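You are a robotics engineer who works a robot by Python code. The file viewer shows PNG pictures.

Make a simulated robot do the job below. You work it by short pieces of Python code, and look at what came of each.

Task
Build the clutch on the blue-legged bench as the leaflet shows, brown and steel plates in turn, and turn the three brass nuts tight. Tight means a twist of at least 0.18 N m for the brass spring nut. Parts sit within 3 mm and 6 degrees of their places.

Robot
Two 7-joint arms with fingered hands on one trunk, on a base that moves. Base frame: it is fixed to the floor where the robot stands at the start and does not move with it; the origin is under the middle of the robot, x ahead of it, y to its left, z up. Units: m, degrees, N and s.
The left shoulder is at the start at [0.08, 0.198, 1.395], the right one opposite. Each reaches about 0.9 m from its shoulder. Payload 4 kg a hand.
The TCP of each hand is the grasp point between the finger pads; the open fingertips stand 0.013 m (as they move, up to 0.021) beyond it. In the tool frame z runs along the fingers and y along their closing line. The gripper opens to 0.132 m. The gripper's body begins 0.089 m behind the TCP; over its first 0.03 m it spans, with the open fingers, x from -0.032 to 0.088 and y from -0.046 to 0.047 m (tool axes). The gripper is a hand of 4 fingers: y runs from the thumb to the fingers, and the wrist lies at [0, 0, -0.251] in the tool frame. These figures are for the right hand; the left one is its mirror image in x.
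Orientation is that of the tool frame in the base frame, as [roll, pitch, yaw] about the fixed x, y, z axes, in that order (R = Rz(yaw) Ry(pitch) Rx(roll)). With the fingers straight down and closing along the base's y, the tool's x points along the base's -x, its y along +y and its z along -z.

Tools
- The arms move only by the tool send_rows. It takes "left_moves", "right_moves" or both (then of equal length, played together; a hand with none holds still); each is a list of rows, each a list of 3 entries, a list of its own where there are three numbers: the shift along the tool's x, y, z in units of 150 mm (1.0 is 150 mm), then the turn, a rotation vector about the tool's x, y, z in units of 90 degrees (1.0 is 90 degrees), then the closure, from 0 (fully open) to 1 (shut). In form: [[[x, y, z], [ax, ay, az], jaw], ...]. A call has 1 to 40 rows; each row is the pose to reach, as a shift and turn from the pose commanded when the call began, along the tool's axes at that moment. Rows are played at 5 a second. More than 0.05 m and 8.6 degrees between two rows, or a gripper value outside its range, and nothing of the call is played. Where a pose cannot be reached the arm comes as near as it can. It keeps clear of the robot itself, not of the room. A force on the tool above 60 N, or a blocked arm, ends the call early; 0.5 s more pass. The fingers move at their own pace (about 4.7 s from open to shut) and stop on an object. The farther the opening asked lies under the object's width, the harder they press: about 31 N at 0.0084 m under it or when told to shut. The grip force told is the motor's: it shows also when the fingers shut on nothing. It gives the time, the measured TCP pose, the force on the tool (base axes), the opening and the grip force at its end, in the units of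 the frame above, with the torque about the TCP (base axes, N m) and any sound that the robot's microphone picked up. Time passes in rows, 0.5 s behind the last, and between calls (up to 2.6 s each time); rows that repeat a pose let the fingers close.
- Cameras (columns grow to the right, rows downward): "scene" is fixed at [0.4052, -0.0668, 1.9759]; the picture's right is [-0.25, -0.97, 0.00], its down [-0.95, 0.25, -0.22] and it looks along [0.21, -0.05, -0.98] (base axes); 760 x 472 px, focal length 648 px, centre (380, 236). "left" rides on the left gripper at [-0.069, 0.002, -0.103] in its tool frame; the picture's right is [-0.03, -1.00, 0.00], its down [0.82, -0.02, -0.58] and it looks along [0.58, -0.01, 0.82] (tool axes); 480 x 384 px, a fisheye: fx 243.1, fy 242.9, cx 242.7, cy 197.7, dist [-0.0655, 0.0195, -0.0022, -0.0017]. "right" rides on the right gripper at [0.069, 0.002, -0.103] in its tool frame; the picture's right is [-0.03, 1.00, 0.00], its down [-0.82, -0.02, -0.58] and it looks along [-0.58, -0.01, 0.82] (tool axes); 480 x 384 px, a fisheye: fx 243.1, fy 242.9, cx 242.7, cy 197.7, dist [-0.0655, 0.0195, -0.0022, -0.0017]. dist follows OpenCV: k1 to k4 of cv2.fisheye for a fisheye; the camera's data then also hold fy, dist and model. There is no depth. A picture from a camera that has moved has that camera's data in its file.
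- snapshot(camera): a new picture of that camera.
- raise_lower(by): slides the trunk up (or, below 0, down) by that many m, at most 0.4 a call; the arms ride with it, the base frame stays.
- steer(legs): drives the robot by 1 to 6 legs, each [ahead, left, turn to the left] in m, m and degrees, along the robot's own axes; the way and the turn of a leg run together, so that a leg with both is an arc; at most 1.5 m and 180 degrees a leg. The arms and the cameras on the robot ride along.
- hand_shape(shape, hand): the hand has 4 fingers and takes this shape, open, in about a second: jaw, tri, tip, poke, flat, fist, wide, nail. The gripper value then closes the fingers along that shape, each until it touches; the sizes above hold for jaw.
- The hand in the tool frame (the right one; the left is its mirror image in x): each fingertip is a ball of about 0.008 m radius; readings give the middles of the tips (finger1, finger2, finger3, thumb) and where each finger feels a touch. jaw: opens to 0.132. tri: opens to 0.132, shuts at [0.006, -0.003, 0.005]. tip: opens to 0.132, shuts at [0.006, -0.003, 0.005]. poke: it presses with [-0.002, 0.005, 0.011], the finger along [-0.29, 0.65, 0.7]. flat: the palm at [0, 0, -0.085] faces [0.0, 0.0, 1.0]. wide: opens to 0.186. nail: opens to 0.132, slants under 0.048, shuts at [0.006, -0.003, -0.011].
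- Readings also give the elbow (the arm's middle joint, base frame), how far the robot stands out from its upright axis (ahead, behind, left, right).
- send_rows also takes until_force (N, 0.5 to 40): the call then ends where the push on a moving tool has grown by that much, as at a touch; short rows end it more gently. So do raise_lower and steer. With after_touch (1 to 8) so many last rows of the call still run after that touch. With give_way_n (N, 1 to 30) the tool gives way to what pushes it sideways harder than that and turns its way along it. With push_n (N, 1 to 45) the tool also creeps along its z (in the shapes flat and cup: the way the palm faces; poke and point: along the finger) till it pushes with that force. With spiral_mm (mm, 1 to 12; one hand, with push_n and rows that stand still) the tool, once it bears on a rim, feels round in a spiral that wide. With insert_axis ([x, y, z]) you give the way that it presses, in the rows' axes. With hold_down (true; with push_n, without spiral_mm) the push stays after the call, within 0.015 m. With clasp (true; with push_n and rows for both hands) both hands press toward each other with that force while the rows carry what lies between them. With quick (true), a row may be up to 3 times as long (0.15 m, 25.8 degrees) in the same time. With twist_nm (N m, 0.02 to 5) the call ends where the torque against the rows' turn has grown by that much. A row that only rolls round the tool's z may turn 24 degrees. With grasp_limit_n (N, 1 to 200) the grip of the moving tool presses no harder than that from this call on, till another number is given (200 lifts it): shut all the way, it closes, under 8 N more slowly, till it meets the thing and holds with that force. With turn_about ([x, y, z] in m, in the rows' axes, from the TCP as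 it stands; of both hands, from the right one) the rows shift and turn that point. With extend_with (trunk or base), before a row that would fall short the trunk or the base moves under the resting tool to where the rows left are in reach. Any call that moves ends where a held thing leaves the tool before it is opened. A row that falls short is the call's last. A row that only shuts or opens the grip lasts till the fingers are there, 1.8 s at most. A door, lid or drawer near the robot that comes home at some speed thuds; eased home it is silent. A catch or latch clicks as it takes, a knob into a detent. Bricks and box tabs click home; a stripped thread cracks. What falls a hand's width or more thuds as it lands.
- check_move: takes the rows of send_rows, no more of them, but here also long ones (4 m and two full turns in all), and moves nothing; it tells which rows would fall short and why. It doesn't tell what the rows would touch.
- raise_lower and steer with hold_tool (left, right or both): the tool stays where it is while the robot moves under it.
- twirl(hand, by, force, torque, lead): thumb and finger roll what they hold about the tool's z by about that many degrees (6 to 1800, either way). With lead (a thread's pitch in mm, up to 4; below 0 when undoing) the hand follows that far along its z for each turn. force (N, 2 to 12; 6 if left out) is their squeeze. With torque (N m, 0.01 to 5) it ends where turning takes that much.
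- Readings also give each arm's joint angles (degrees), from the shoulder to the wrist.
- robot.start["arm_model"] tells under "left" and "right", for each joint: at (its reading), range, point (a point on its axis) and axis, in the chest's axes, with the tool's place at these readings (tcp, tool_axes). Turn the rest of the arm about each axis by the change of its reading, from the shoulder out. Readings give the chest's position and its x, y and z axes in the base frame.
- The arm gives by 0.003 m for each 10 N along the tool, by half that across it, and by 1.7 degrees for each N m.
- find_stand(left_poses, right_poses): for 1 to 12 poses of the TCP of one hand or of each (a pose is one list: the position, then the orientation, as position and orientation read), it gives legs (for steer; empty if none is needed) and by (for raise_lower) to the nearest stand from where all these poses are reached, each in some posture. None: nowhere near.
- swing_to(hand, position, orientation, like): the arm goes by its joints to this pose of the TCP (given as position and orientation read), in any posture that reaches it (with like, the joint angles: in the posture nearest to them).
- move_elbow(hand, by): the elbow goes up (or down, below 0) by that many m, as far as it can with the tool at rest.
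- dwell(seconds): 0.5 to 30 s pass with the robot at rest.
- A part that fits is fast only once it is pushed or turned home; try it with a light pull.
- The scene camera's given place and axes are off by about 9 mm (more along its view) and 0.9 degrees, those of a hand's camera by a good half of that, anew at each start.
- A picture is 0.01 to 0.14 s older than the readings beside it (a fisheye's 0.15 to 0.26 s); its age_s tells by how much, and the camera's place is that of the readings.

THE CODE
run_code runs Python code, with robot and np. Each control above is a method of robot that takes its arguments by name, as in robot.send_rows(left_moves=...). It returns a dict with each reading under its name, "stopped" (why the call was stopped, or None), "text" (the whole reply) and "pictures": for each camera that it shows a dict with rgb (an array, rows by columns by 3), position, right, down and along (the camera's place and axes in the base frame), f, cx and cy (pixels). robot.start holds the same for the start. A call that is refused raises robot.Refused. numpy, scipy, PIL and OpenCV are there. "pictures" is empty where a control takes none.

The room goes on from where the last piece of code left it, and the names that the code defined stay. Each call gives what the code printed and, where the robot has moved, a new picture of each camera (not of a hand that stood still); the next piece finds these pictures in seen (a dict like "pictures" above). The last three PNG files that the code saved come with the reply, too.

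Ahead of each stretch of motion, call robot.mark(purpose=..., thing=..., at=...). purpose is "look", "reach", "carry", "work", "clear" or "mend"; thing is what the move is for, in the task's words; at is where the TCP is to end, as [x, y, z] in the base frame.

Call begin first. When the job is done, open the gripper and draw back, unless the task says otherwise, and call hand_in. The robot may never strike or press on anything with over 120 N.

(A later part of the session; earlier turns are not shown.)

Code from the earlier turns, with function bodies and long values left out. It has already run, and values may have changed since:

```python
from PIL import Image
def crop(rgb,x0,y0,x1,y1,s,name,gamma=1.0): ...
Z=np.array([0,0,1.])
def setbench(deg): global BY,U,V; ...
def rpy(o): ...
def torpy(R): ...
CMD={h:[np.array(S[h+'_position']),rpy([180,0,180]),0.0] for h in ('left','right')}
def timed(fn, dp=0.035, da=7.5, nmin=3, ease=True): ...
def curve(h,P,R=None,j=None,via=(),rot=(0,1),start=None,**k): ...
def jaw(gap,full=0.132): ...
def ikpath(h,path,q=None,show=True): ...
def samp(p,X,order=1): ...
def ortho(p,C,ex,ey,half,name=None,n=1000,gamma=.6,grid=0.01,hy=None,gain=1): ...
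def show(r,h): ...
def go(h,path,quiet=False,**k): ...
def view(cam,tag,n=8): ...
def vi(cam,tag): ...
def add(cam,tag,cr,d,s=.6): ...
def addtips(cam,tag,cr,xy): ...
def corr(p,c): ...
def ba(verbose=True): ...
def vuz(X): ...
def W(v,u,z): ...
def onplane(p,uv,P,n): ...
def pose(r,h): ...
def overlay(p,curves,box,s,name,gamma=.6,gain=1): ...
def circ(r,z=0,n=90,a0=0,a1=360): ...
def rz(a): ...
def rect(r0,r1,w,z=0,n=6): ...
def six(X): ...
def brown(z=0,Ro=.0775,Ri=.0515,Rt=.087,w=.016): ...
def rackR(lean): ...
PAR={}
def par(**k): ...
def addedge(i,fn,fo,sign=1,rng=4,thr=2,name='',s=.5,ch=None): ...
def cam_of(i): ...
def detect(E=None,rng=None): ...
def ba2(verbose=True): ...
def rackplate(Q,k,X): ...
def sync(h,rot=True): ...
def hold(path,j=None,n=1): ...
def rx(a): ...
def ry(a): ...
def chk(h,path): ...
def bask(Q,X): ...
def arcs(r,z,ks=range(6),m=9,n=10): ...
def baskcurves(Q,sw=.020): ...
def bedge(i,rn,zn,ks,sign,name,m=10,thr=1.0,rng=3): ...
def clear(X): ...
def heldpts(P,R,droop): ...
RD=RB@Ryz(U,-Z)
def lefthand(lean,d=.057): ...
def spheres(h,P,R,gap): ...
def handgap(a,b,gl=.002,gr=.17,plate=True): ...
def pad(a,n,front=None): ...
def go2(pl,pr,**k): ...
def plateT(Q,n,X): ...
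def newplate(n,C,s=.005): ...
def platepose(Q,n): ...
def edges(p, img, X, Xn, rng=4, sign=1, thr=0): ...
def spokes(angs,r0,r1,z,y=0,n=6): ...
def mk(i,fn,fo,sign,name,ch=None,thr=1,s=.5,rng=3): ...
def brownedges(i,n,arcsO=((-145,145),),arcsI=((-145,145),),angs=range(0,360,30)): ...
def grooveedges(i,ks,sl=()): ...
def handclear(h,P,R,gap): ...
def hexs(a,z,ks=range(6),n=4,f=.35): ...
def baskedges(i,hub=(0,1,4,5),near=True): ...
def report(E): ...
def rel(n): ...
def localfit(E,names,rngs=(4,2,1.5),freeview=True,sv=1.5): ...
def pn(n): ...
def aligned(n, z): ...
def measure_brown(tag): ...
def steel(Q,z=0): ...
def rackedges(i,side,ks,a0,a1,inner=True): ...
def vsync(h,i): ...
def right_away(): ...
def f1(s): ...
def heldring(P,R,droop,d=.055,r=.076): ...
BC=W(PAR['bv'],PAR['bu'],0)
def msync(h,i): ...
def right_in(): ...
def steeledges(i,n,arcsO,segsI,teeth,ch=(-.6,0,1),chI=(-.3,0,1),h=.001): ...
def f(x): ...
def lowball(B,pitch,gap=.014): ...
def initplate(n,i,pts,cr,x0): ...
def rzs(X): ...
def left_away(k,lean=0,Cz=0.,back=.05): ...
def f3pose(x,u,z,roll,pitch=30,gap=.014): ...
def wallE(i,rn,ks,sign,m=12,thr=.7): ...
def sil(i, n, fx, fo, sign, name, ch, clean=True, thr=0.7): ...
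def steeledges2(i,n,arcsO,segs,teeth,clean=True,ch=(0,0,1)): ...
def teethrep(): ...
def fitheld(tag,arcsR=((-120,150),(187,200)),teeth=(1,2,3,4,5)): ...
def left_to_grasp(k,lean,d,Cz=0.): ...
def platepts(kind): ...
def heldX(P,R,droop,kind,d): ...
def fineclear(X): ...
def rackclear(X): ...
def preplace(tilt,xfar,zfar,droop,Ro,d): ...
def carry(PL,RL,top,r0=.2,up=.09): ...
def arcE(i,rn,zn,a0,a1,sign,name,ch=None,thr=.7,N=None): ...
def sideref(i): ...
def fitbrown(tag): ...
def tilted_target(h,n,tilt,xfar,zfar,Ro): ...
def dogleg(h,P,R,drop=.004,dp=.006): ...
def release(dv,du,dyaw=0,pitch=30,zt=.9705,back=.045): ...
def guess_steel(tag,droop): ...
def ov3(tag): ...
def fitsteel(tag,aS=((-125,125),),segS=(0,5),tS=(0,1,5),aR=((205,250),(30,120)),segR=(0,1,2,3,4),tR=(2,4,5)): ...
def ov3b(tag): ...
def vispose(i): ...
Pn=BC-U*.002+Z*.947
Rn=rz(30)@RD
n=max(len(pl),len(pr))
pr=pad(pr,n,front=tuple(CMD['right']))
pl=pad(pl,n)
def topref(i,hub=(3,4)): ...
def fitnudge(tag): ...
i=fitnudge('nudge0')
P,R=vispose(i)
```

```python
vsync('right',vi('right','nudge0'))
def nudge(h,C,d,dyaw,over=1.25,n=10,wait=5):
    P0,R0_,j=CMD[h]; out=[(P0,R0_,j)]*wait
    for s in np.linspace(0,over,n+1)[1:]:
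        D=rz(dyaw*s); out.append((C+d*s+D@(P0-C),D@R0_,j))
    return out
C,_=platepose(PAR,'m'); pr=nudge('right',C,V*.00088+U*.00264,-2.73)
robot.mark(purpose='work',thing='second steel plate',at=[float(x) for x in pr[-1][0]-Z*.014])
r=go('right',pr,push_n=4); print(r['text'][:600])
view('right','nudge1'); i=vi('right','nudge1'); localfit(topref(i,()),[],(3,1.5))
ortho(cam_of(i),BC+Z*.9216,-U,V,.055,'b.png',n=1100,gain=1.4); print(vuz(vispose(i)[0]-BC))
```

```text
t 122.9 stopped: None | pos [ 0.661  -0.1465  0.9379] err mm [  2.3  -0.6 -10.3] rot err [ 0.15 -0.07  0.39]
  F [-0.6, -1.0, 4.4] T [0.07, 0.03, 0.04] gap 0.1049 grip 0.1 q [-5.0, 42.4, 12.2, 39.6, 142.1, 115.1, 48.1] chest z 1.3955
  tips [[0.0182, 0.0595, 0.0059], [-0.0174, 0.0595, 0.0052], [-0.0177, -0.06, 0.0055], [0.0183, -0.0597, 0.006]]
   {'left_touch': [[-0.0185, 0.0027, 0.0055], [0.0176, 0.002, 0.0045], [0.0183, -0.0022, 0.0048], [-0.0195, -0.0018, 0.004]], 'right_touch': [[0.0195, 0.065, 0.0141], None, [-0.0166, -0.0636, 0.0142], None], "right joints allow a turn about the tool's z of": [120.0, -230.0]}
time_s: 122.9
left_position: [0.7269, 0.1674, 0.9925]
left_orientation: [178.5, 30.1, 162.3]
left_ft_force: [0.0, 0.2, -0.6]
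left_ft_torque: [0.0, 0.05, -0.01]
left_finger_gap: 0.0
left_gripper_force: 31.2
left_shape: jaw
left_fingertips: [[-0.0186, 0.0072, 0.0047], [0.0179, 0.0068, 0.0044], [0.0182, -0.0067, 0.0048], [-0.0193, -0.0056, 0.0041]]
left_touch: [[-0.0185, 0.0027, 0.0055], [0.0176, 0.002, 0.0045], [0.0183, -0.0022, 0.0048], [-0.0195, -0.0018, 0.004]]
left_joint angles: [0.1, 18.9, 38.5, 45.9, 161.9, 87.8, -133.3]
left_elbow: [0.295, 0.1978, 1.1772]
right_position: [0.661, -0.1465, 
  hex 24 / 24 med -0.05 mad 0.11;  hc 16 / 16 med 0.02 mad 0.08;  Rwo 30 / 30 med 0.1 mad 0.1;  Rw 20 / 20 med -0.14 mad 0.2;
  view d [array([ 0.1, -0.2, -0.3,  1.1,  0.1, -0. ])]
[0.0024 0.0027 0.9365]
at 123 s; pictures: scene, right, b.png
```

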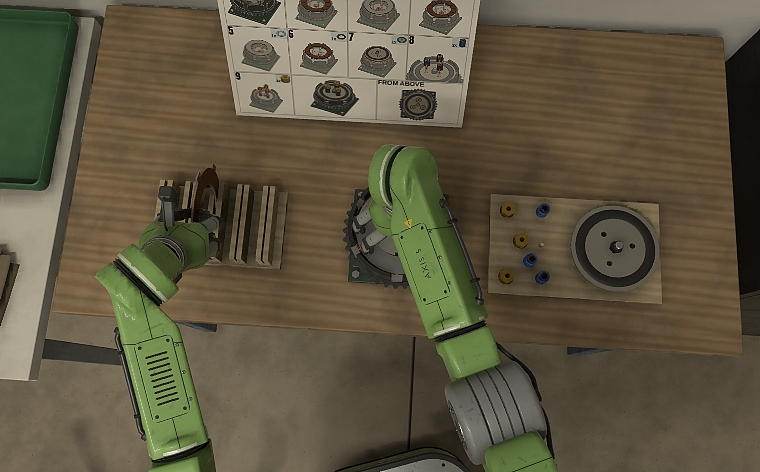

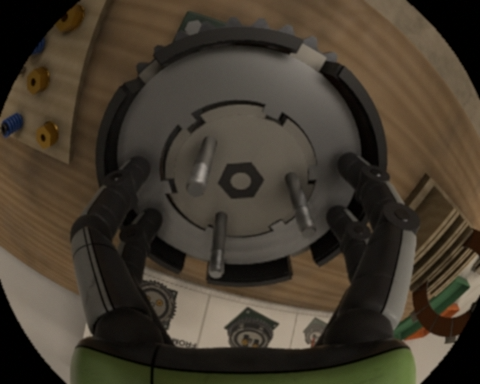

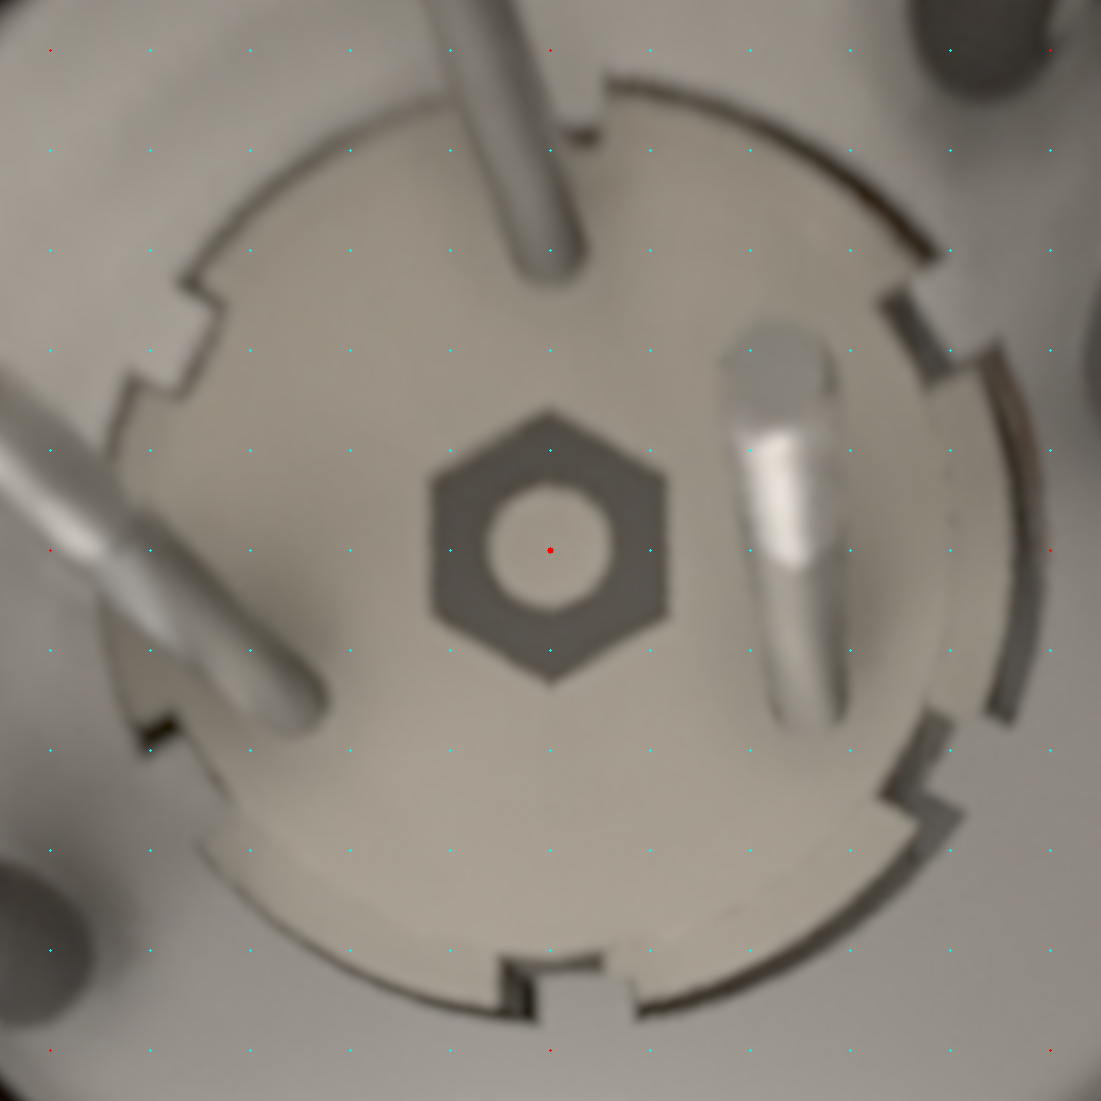

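```python
msync('right',vi('right','nudge1'))
P0,R0_,j0=CMD['right']; Rn=rz(27)@RD; j1=jaw(.16,.186); Pn=BC-U*.002-Rn[:,1]*(.088-.055)+Z*.943
top=.962
pr=[(np.r_[P0[:2],.947],Rn,j0),(np.r_[P0[:2],.958],Rn,j0)]
for s in np.linspace(0,1,9)[1:]: pr.append((np.r_[(P0+(Pn-P0)*s)[:2],top],Rn,j0+(j1-j0)*min(1,s*1.1)))
pr+=[(np.r_[Pn[:2],z],Rn,j1) for z in (.958,.950,.943)]
robot.mark(purpose='mend',thing='second steel plate',at=[float(x) for x in Pn])
r=go('right',pr)
view('right','nudge2'); PAR.update(myaw=2.4,mu=PAR['bu']-.0023)
i=vi('right','nudge2'); overlay(cam_of(i),[plateT(PAR,'m',steel(PAR,.0013))]+baskcurves(PAR)[:3:2],(150,20,440,280),4,'c.png',.6,1.3)
i=fitnudge('nudge2'); P,R=vispose(i); print(vuz(P-BC),torpy(R))
```

```text
t 125.9 stopped: None | pos [ 0.6604 -0.1821  0.9412] err mm [-0.6  0.1 -1.8] rot err [-0.23  0.17 -0.38]
  F [0.1, -0.2, 0.1] T [-0.01, 0.04, 0.02] gap 0.1592 grip 0.0 q [-1.5, 41.4, 13.7, 40.1, 140.6, 116.9, 43.7] chest z 1.3952
  tips [[0.0185, 0.0887, -0.0028], [-0.0184, 0.0874, -0.0033], [-0.0184, -0.0878, -0.0044], [0.0187, -0.0877, -0.0044]]
   {'left_touch': [[-0.018, 0.002, 0.0043], [0.0186, 0.0023, 0.0049], [0.0179, -0.0021, 0.0049], [-0.0187, -0.0019, 0.0044]], "right joints allow a turn about the tool's z of": [130.0, -220.0]}
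  hub 20 / 20 med 0.25 mad 0.25;  hex 17 / 24 med 0.07 mad 0.19;  hc 10 / 16 med 0.24 mad 0.24;  Rwo 27 / 30 med 0.07 mad 0.08;  Rw 20 / 20 med -0.13 mad 0.13;
  view d [array([ 0.6,  1.7, -1.4,  0.8,  1.1,  0.4])]
  So135 9 / 9 med 0.01 mad 0.1;  So252 6 / 7 med 0.15 mad 0.15;  So-50 10 / 10 med -0.1 mad 0.1;  So10 8 / 10 med 0.07 mad 0.07;  So70 6 / 8 med -0.07 mad 0.15;  Si3 10 / 10 med 0.11 mad 0.11;  Si4 10 / 10 med 0.1 mad 0.1;  t2-1 3 / 3 med 0.01 mad 0.09;  t3-1 3 / 3 med -0.31 mad 0.31;  t4-1 3 / 3 med 0.18 mad 0.18;  hub 20 / 20 med 0.24 mad 0.24;  hex 17 / 24 med 0.11 mad 0.19;  hc 10 / 16 med 0.21 mad 0.21;  Rwo 27 / 30 med 0.05 mad 0.1;  Rw 20 / 20 med -0.15 mad 0.15;
  view d [array([ 0.6,  1.7, -1.4,  0.7,  1.1,  0.3])]
plate-basket mm -0.99 -2.5 z 0.9222 yaw 2.43 pitch 0.57 roll 1.13
teeth side offset mm [np.float64(-0.61), np.float64(1.49), np.float64(3.99), np.float64(4.38), np.float64(2.26), np.float64(-0.23)] z [0.9218 0.9228 0.9232 0.9227 0.9217 0.9212] far edge [0.0751 0.001  0.9215]
[ 0.0143 -0.0322  0.943 ] [-179.7688   -0.2388 -171.361 ]
at 126 s; pictures: scene, right, c.png, a.png, b.png
```

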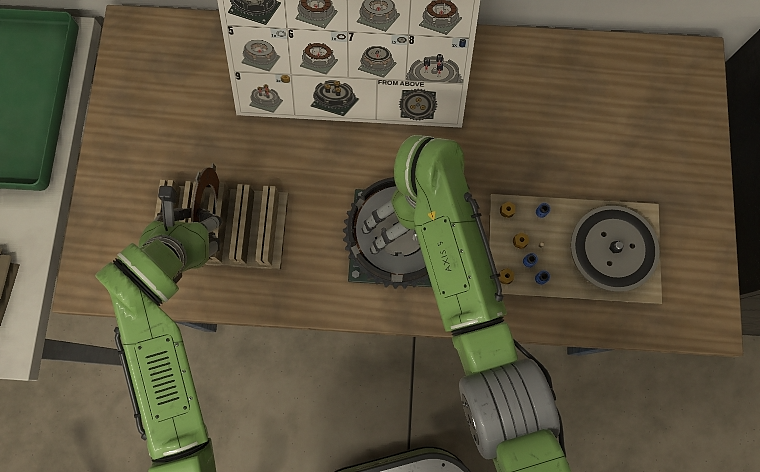

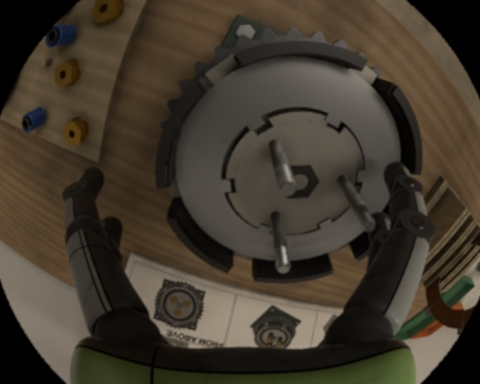

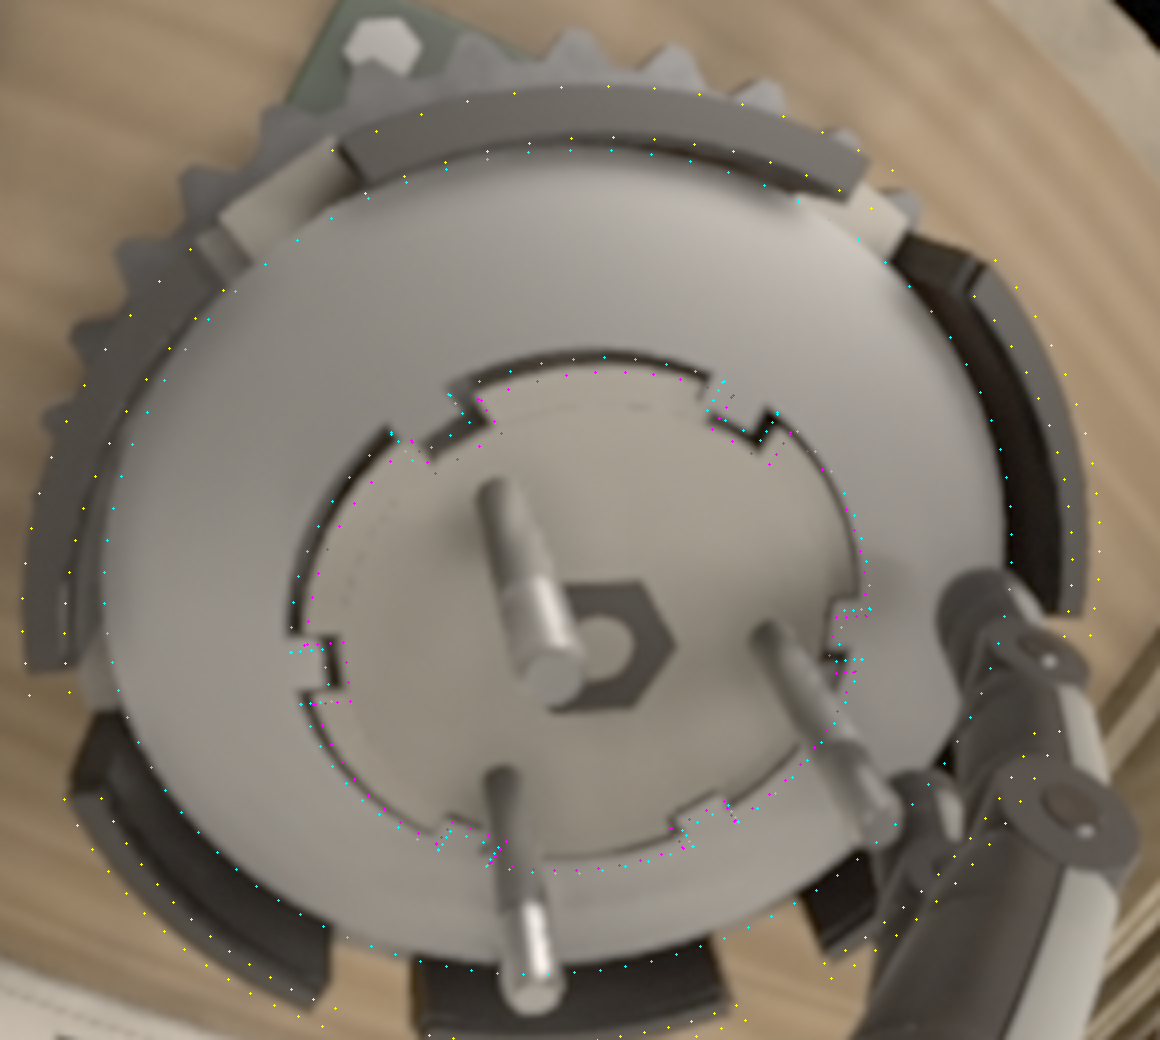

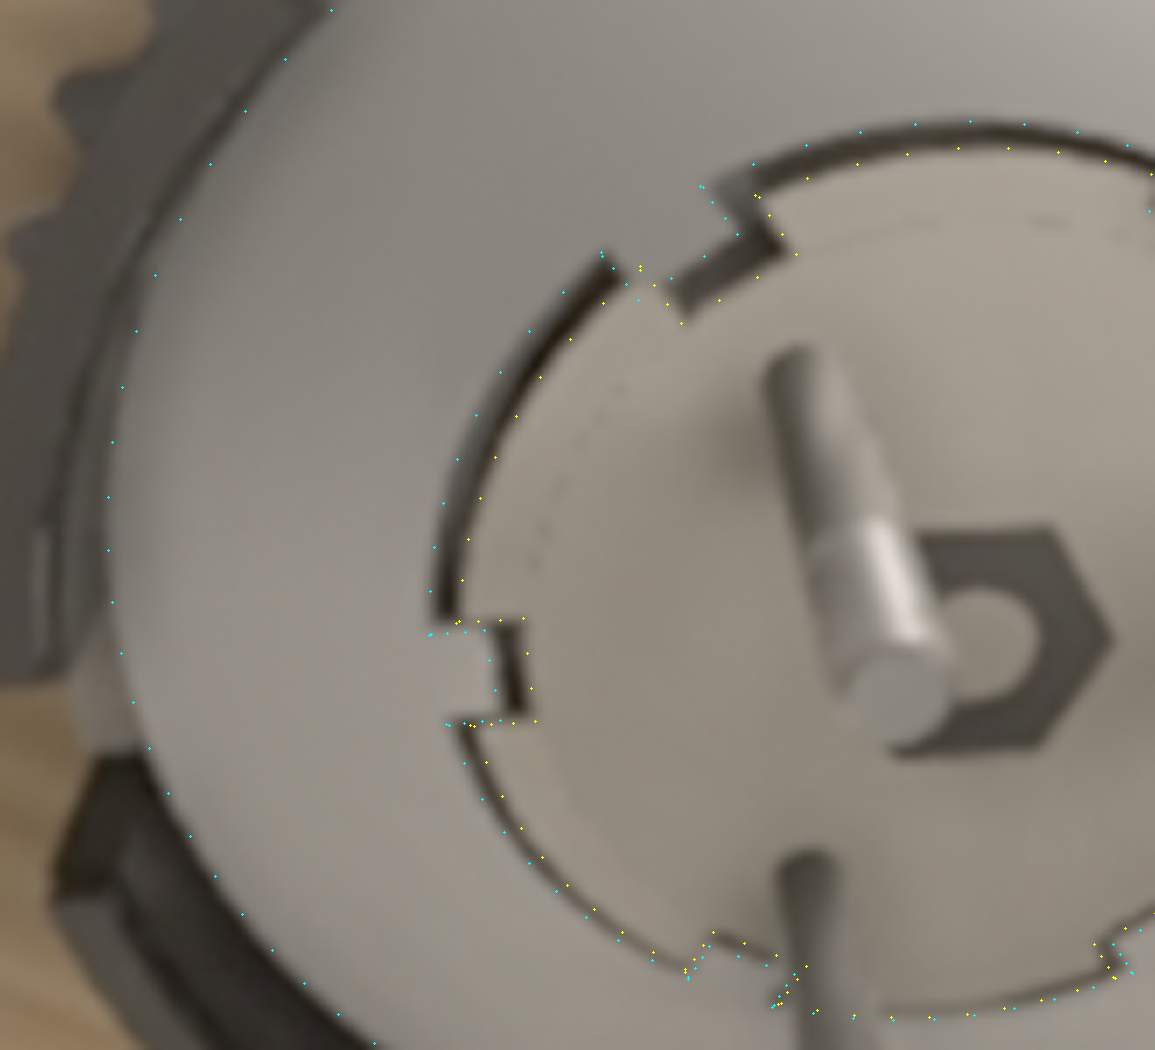

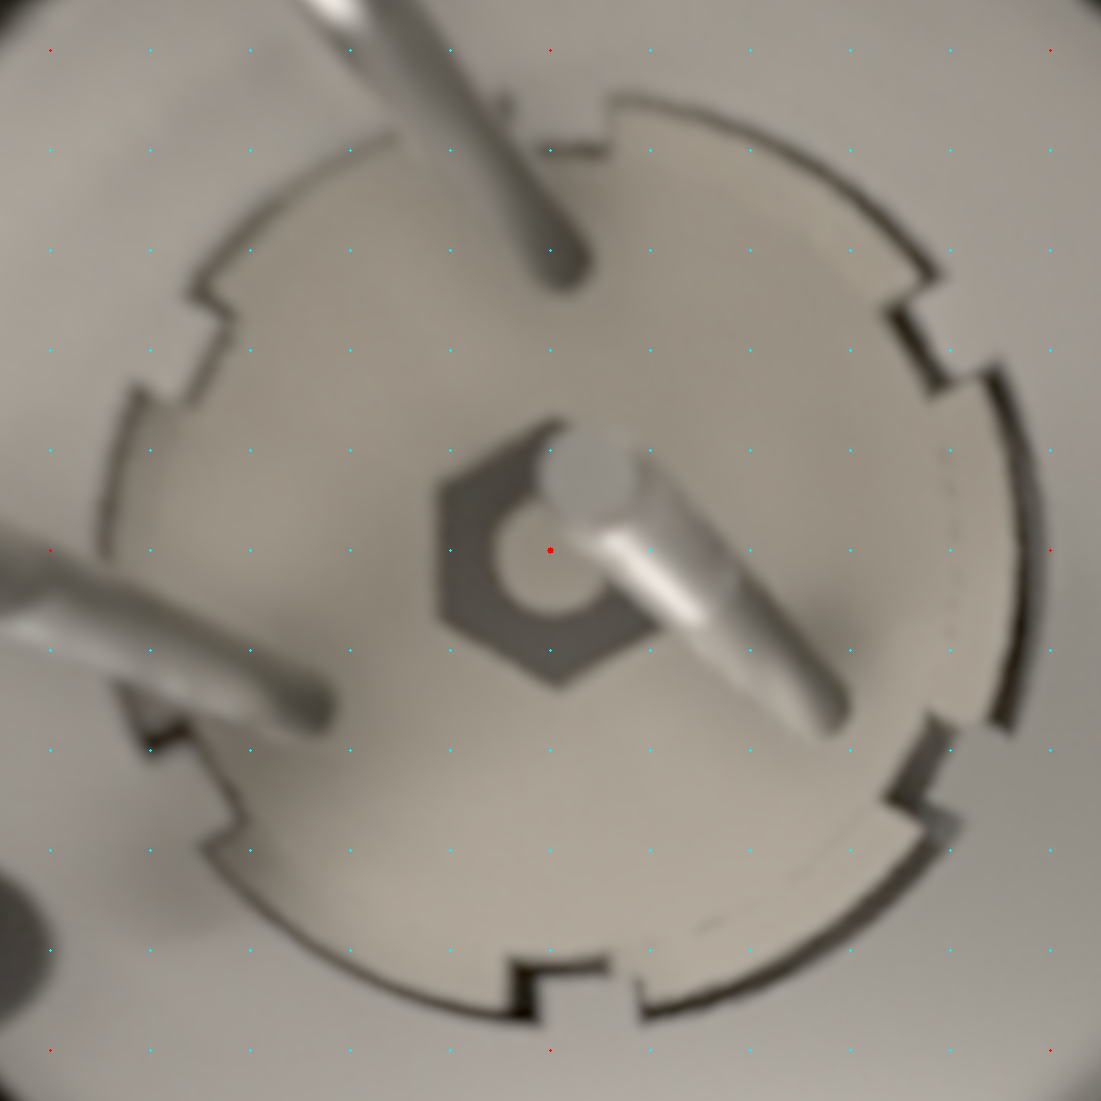

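```python
vsync('right',vi('right','nudge2'))
C,_=platepose(PAR,'m'); pr=nudge('right',C,V*.001+U*.0025,-2.43,over=1.25,n=10,wait=5)
robot.mark(purpose='work',thing='second steel plate',at=[float(x) for x in pr[-1][0]-Z*.017])
r=go('right',pr,push_n=4)
view('right','nudge3'); i=vi('right','nudge3'); localfit(topref(i,()),[],(3,1.5))
ortho(cam_of(i),BC+Z*.9216,-U,V,.055,'b.png',n=1100,gain=1.4); print(vuz(vispose(i)[0]-BC))
```

```text
t 129.4 stopped: None | pos [ 0.6604 -0.18    0.925 ] err mm [  0.    0.4 -18. ] rot err [ 0.46 -0.29  0.3 ]
  F [-1.9, -0.3, 3.1] T [0.31, 0.05, 0.11] gap 0.1604 grip 0.1 q [-1.6, 43.2, 10.3, 38.8, 143.5, 112.5, 48.9] chest z 1.3957
  tips [[0.0182, 0.0875, -0.0038], [-0.0183, 0.0887, -0.0034], [-0.0184, -0.0878, -0.0044], [0.0187, -0.0877, -0.0044]]
   {'left_touch': [[-0.0179, 0.0019, 0.0049], [0.0184, 0.0013, 0.0049], [0.0177, -0.0016, 0.0048], [-0.0191, -0.0018, 0.0042]], 'right_touch': [[0.0186, 0.0883, 0.003], [-0.0178, 0.0877, 0.0031], None, None], "right joints allow a turn about the tool's z of": [120.0, -230.0]}
  hex 15 / 24 med -0.1 mad 0.18;  hc 13 / 16 med 0.29 mad 0.29;  Rwo 27 / 30 med 0.07 mad 0.13;  Rw 20 / 20 med -0.07 mad 0.1;
  view d [array([-1.5,  0.3, -0.2,  2.1, -0.3, -0. ])]
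[ 0.0136 -0.0293  0.9249]
at 130 s; pictures: scene, right, b.png
```

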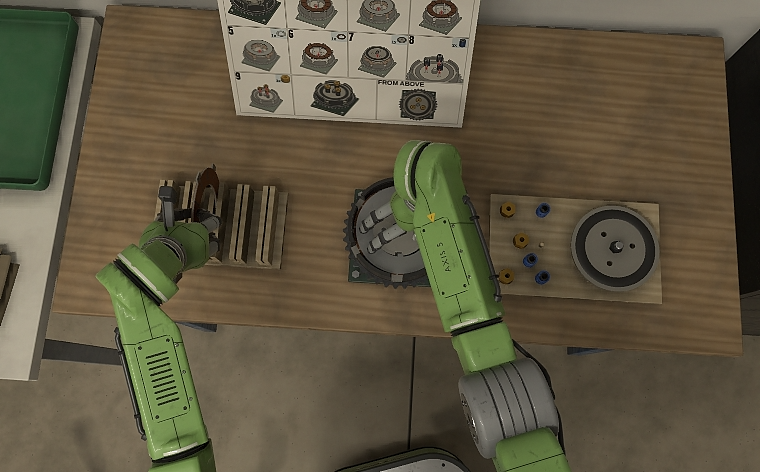

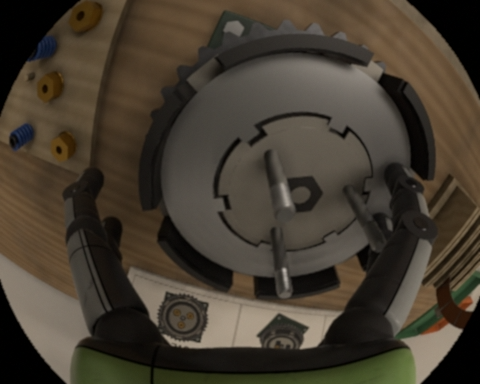

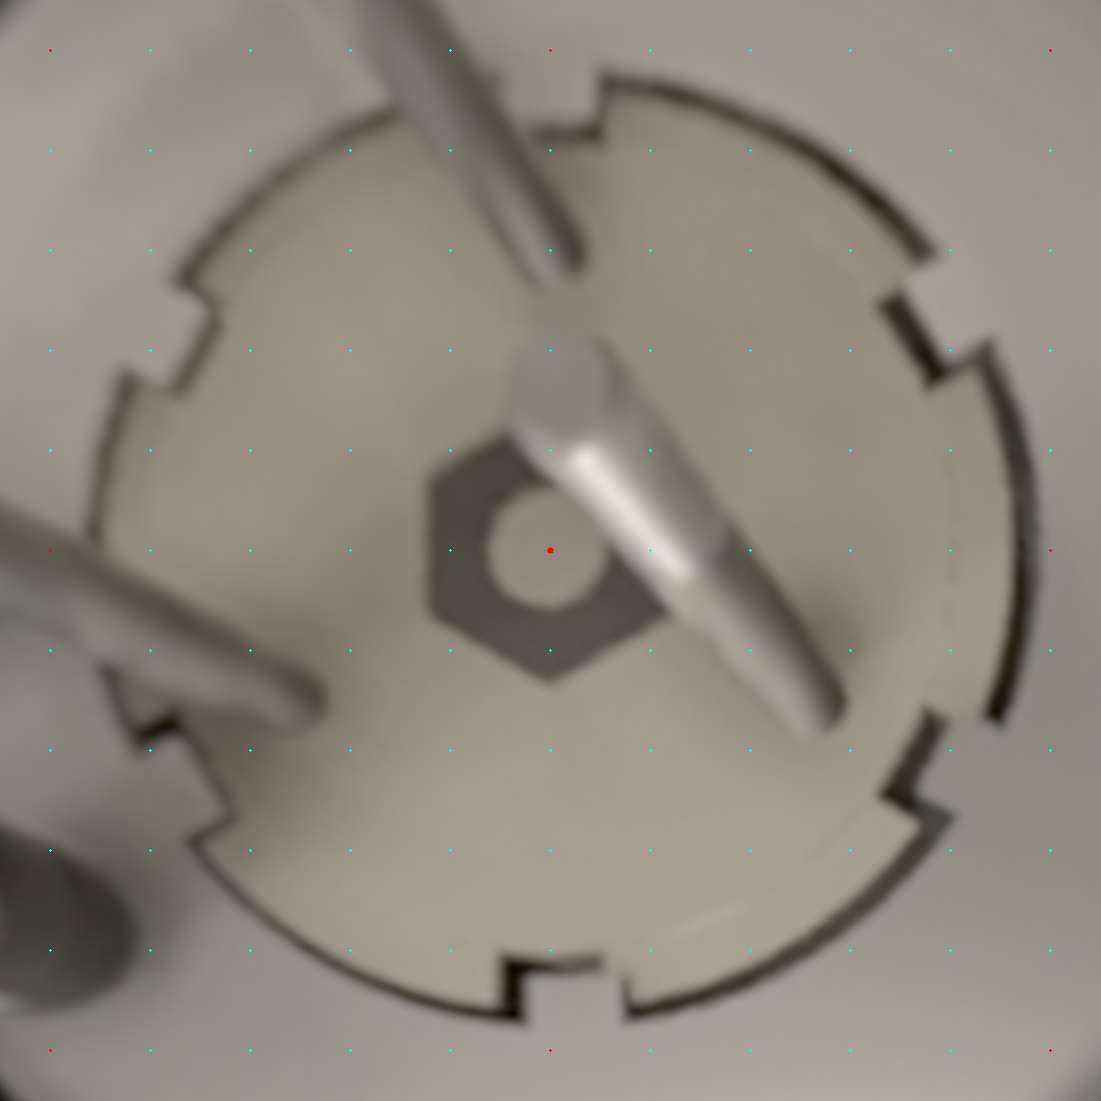

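```python
PAR.update(myaw=1.7,mu=PAR['bu']-.0016)
i=fitnudge('nudge3'); P,R=vispose(i); print(vuz(P-BC),torpy(R)); print(r['text'][600:])
```

```text
hub 20 / 20 med 0.31 mad 0.31;  hex 15 / 24 med -0.0 mad 0.19;  hc 13 / 16 med 0.11 mad 0.19;  Rwo 27 / 30 med 0.09 mad 0.1;  Rw 20 / 20 med -0.19 mad 0.19;
  view d [array([-1.6,  0.1, -0.2,  1.3,  0.2,  0.3])]
  So135 9 / 9 med 0.0 mad 0.0;  So252 7 / 7 med 0.27 mad 0.27;  So-50 10 / 10 med -0.1 mad 0.1;  So10 8 / 10 med -0.0 mad 0.05;  So70 3 / 8 med -0.0 mad 0.1;  Si3 10 / 10 med 0.13 mad 0.13;  Si4 10 / 10 med 0.12 mad 0.16;  t2-1 3 / 3 med -0.07 mad 0.17;  t3-1 3 / 3 med -0.44 mad 0.44;  t4-1 3 / 3 med 0.33 mad 0.33;  hub 20 / 20 med 0.3 mad 0.3;  hex 15 / 24 med 0.01 mad 0.18;  hc 13 / 16 med 0.11 mad 0.18;  Rwo 27 / 30 med 0.09 mad 0.11;  Rw 20 / 20 med -0.19 mad 0.19;
  view d [array([-1.7,  0.1, -0.2,  1.3,  0.5,  0.6])]
plate-basket mm -0.93 -2.24 z 0.9226 yaw 1.97 pitch -0.1 roll -0.38
teeth side offset mm [np.float64(-0.71), np.float64(1.22), np.float64(3.46), np.float64(3.77), np.float64(1.84), np.float64(-0.4)] z [0.9227 0.9224 0.9223 0.9225 0.9228 0.9229] far edge [0.0752 0.0006 0.9228]
[ 0.0136 -0.0294  0.9248] [ 179.6459   -0.0686 -174.1509]
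0.18, 0.925]
right_orientation: [179.8, 0.1, -174.1]
right_ft_force: [-1.9, -0.3, 3.1]
right_ft_torque: [0.31, 0.05, 0.11]
right_finger_gap: 0.1604
right_gripper_force: 0.1
right_shape: wide
right_fingertips: [[0.0182, 0.0875, -0.0038], [-0.0183, 0.0887, -0.0034], [-0.0184, -0.0878, -0.0044], [0.0187, -0.0877, -0.0044]]
right_touch: [[0.0186, 0.0883, 0.003], [-0.0178, 0.0877, 0.0031], -, -]
right_joint angles: [-1.6, 43.2, 10.3, 38.8, 143.5, 112.5, 48.9]
right_elbow: [0.3504, -0.1923, 1.2038]
right joints allow a turn about the tool's z of: [120.0, -230.0]
trunk travel left (down, up): [-0.805, 0.035]
robot x, y, heading: [0.0002, 0.0029, -0.1]
stands out: [0.759, 0.275, 0.275, 0.28]
chest position: [0.0056, -0.0004, 1.3957]
chest axes: [[1.0, 0.0, -0.0029], [0.0, 1.0, 0.0], [0.0029, 0.0, 1.0]]
at 130 s; pictures: a.png, b.png
```

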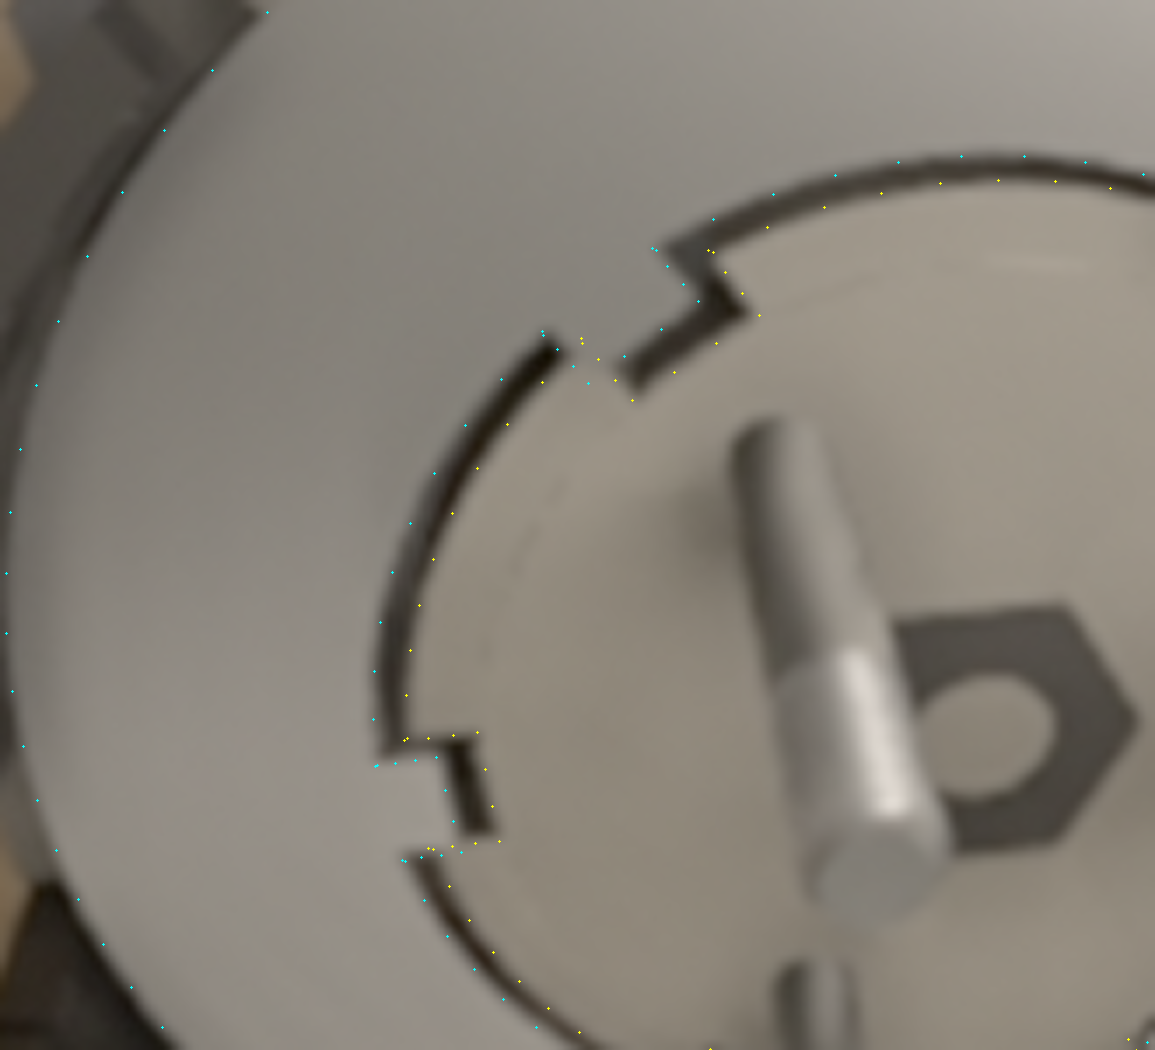

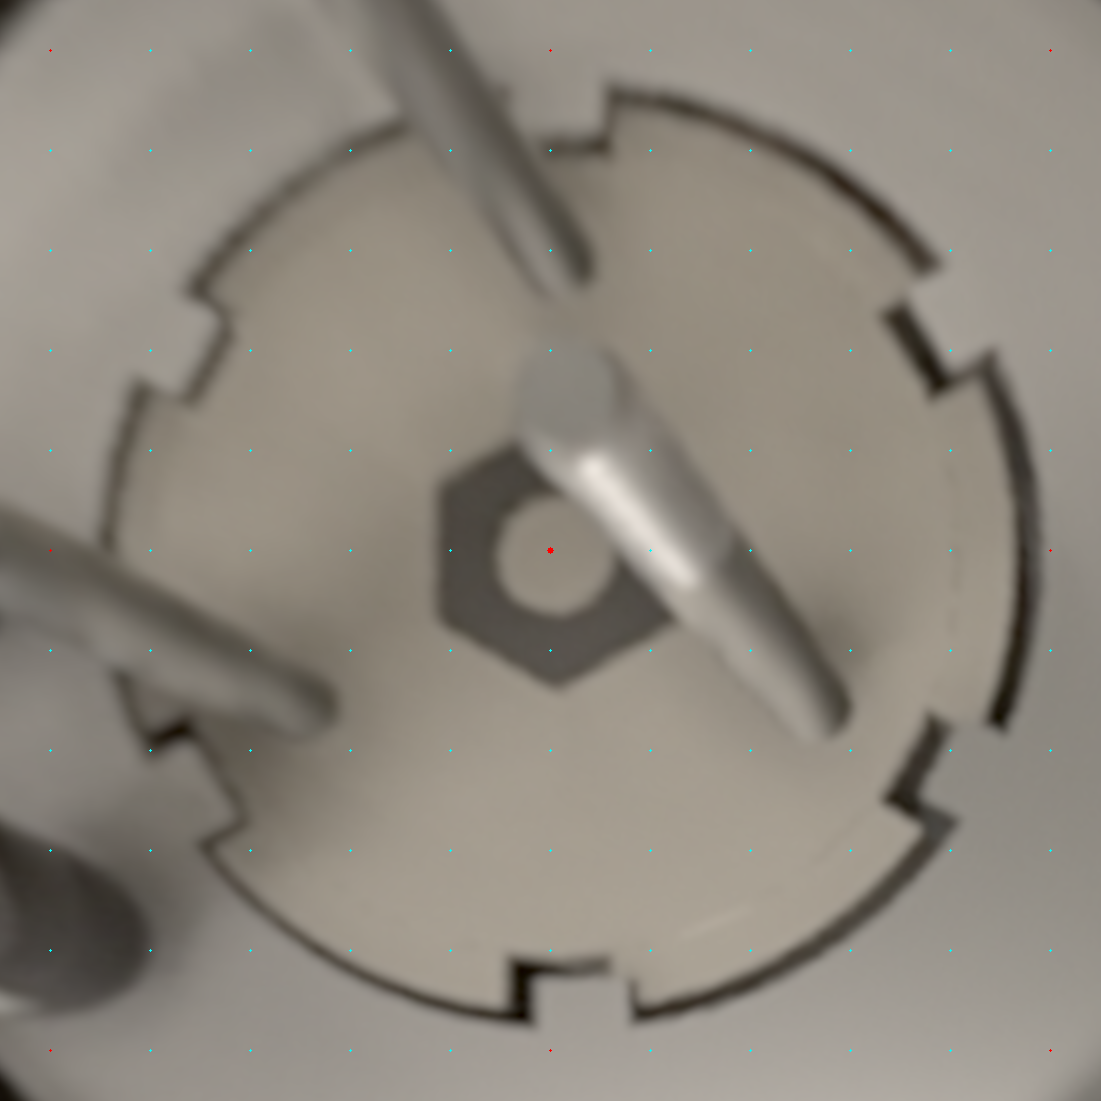

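```python
vsync('right',vi('right','nudge3'))
C,_=platepose(PAR,'m'); pr=nudge('right',C,V*.0008+U*.0021,-1.8,over=1.15,n=9,wait=1)
robot.mark(purpose='work',thing='second steel plate',at=[float(x) for x in pr[-1][0]-Z*.003])
r=go('right',pr,push_n=4.5)
view('right','nudge4'); i=vi('right','nudge4'); localfit(topref(i,()),[],(3,1.5))
ortho(cam_of(i),BC+Z*.9216,-U,V,.055,'b.png',n=1100,gain=1.4); print(vuz(vispose(i)[0]-BC))
```

```text
t 131.9 stopped: None | pos [ 0.6612 -0.1772  0.9205] err mm [ 0.6  0.8 -4.3] rot err [-0.04 -0.27  0.22]
  F [0.1, -0.7, 3.0] T [0.23, 0.02, 0.06] gap 0.1604 grip 0.0 q [-1.8, 43.0, 9.7, 39.1, 144.0, 111.5, 51.5] chest z 1.3957
  tips [[0.0182, 0.0891, -0.0041], [-0.0178, 0.0881, -0.0035], [-0.0184, -0.0878, -0.0044], [0.0187, -0.0877, -0.0044]]
   {'left_touch': [[-0.0175, 0.0021, 0.0054], [0.0181, 0.0023, 0.0044], [0.0181, -0.0027, 0.0048], [-0.0191, -0.0021, 0.0043]], 'right_touch': [[0.0179, 0.0893, 0.0027], [-0.0182, 0.0893, 0.0029], None, None], "right joints allow a turn about the tool's z of": [120.0, -230.0]}
  hex 17 / 24 med -0.21 mad 0.21;  hc 16 / 16 med 0.22 mad 0.22;  Rwo 27 / 30 med 0.09 mad 0.19;  Rw 20 / 20 med -0.11 mad 0.15;
  view d [array([-0.2,  0.3,  0. ,  1.8, -0.2, -0. ])]
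[ 0.0135 -0.028   0.9203]
at 132 s; pictures: scene, right, b.png
```

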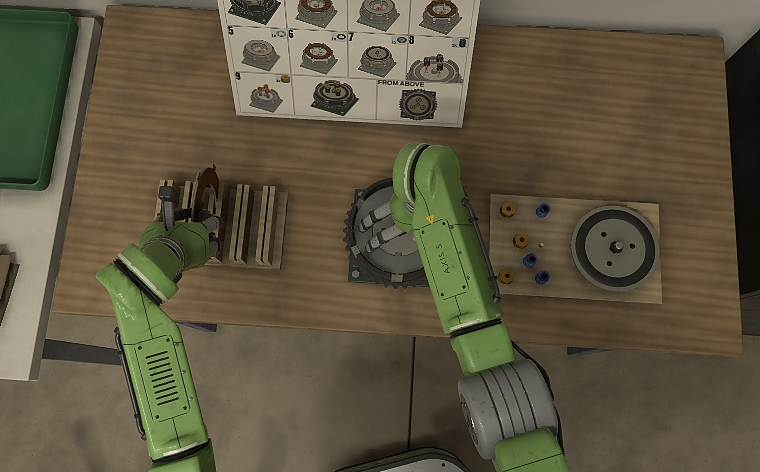

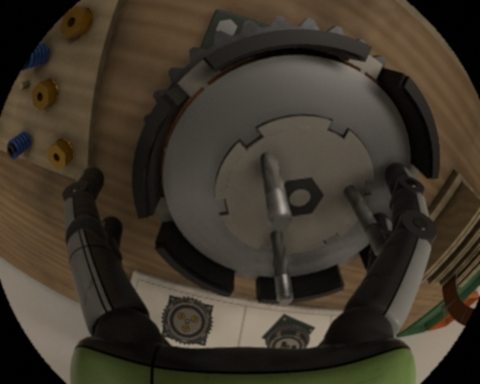

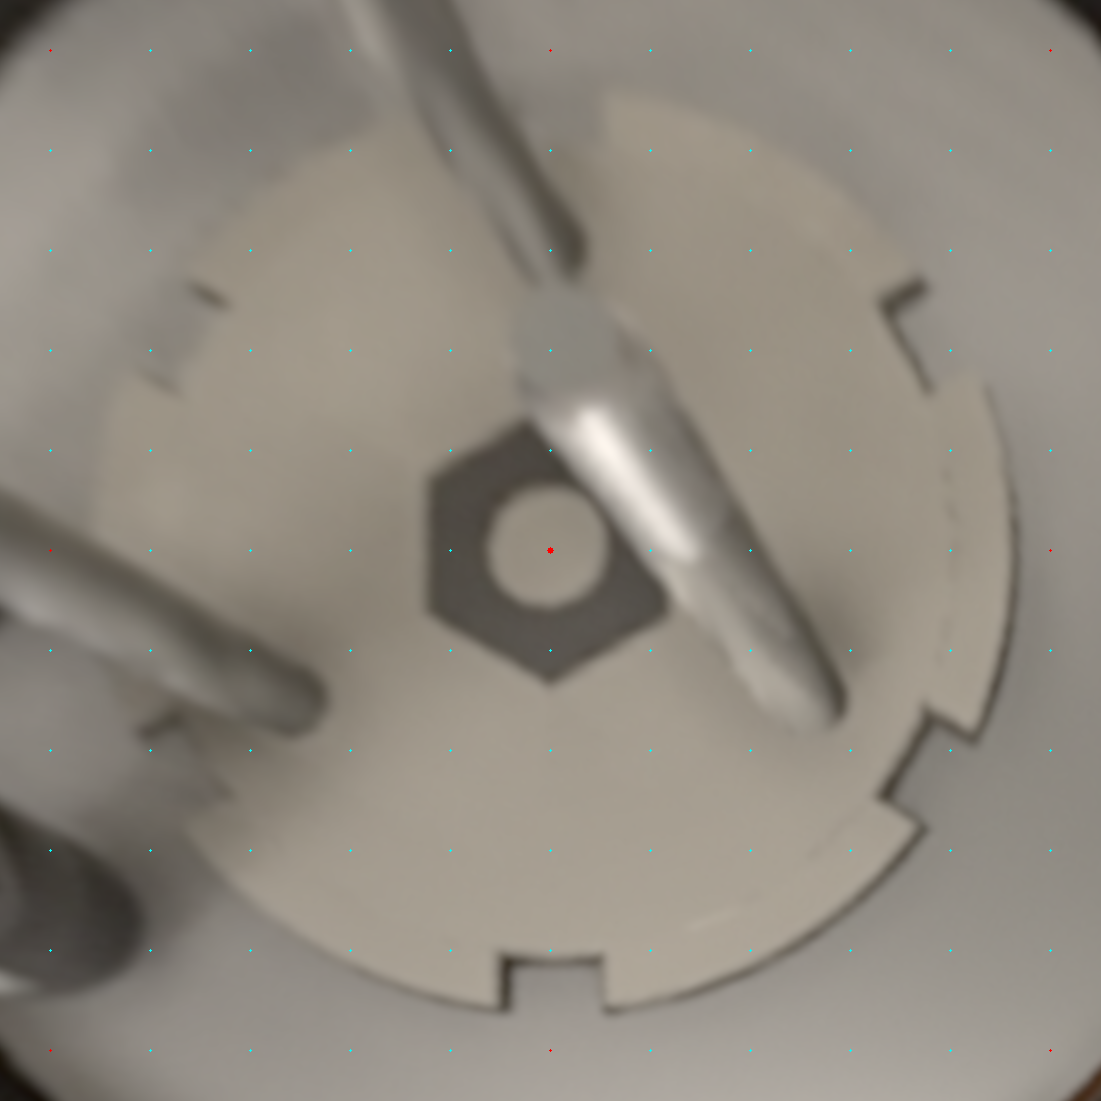

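```python
i=vi('right','nudge4'); PAR.update(mv=PAR['bv'],mu=PAR['bu'],mz=.9185,mp=0,mr=0,myaw=.18)
for k,s_ in zip(pn('m'),[.0004,.0004,.003,.3,3,3]): par(**{k:(PAR[k],s_)})
Eb=topref(i); localfit(Eb,[],(3,1.5))
E=steeledges2(i,'m',((135,170),(190,230),(252,285),(-50,-10),(10,50),(70,90)),(),(),clean=False)
for e in E: e['ch']=None
localfit(E+Eb,pn('m'),(3,2,1.5)); rel('m')
crop(cam_of(vi('right','rl4'))['rgb'],65,50,295,195,5,'a.png',.6)
im=crop(cam_of(vi('left','pp4'))['rgb'],130,20,310,150,6,'b.png',.7); Image.open('b.png').rotate(-90,expand=True).save('b.png')
view('scene','s2in'); crop(cam_of(vi('scene','s2in'))['rgb'],480,185,670,310,6,'c.png',.8)
```

```text
hub 20 / 20 med 0.72 mad 0.72;  hex 17 / 24 med -0.03 mad 0.21;  hc 16 / 16 med 0.11 mad 0.22;  Rwo 27 / 30 med 0.01 mad 0.12;  Rw 20 / 20 med -0.23 mad 0.23;
  view d [array([-0.4,  0.1,  0. ,  0.9,  0.6,  0.7])]
  So135 9 / 9 med 0.07 mad 0.07;  So190 10 / 10 med 0.0 mad 0.14;  So252 8 / 8 med 0.07 mad 0.22;  So-50 10 / 10 med 0.01 mad 0.05;  So10 9 / 10 med 0.06 mad 0.19;  So70 3 / 6 med -0.26 mad 0.26;  hub 20 / 20 med 0.69 mad 0.69;  hex 17 / 24 med -0.01 mad 0.21;  hc 16 / 16 med 0.11 mad 0.15;  Rwo 27 / 30 med -0.01 mad 0.11;  Rw 20 / 20 med -0.26 mad 0.26;
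  view d [array([-0.4,  0.1, -0. ,  0.9,  0.6,  0.6])]
plate-basket mm 0.77 0.47 z 0.9175 yaw -0.0 pitch -0.01 roll -0.16
at 132 s; pictures: a.png, b.png, c.png
```

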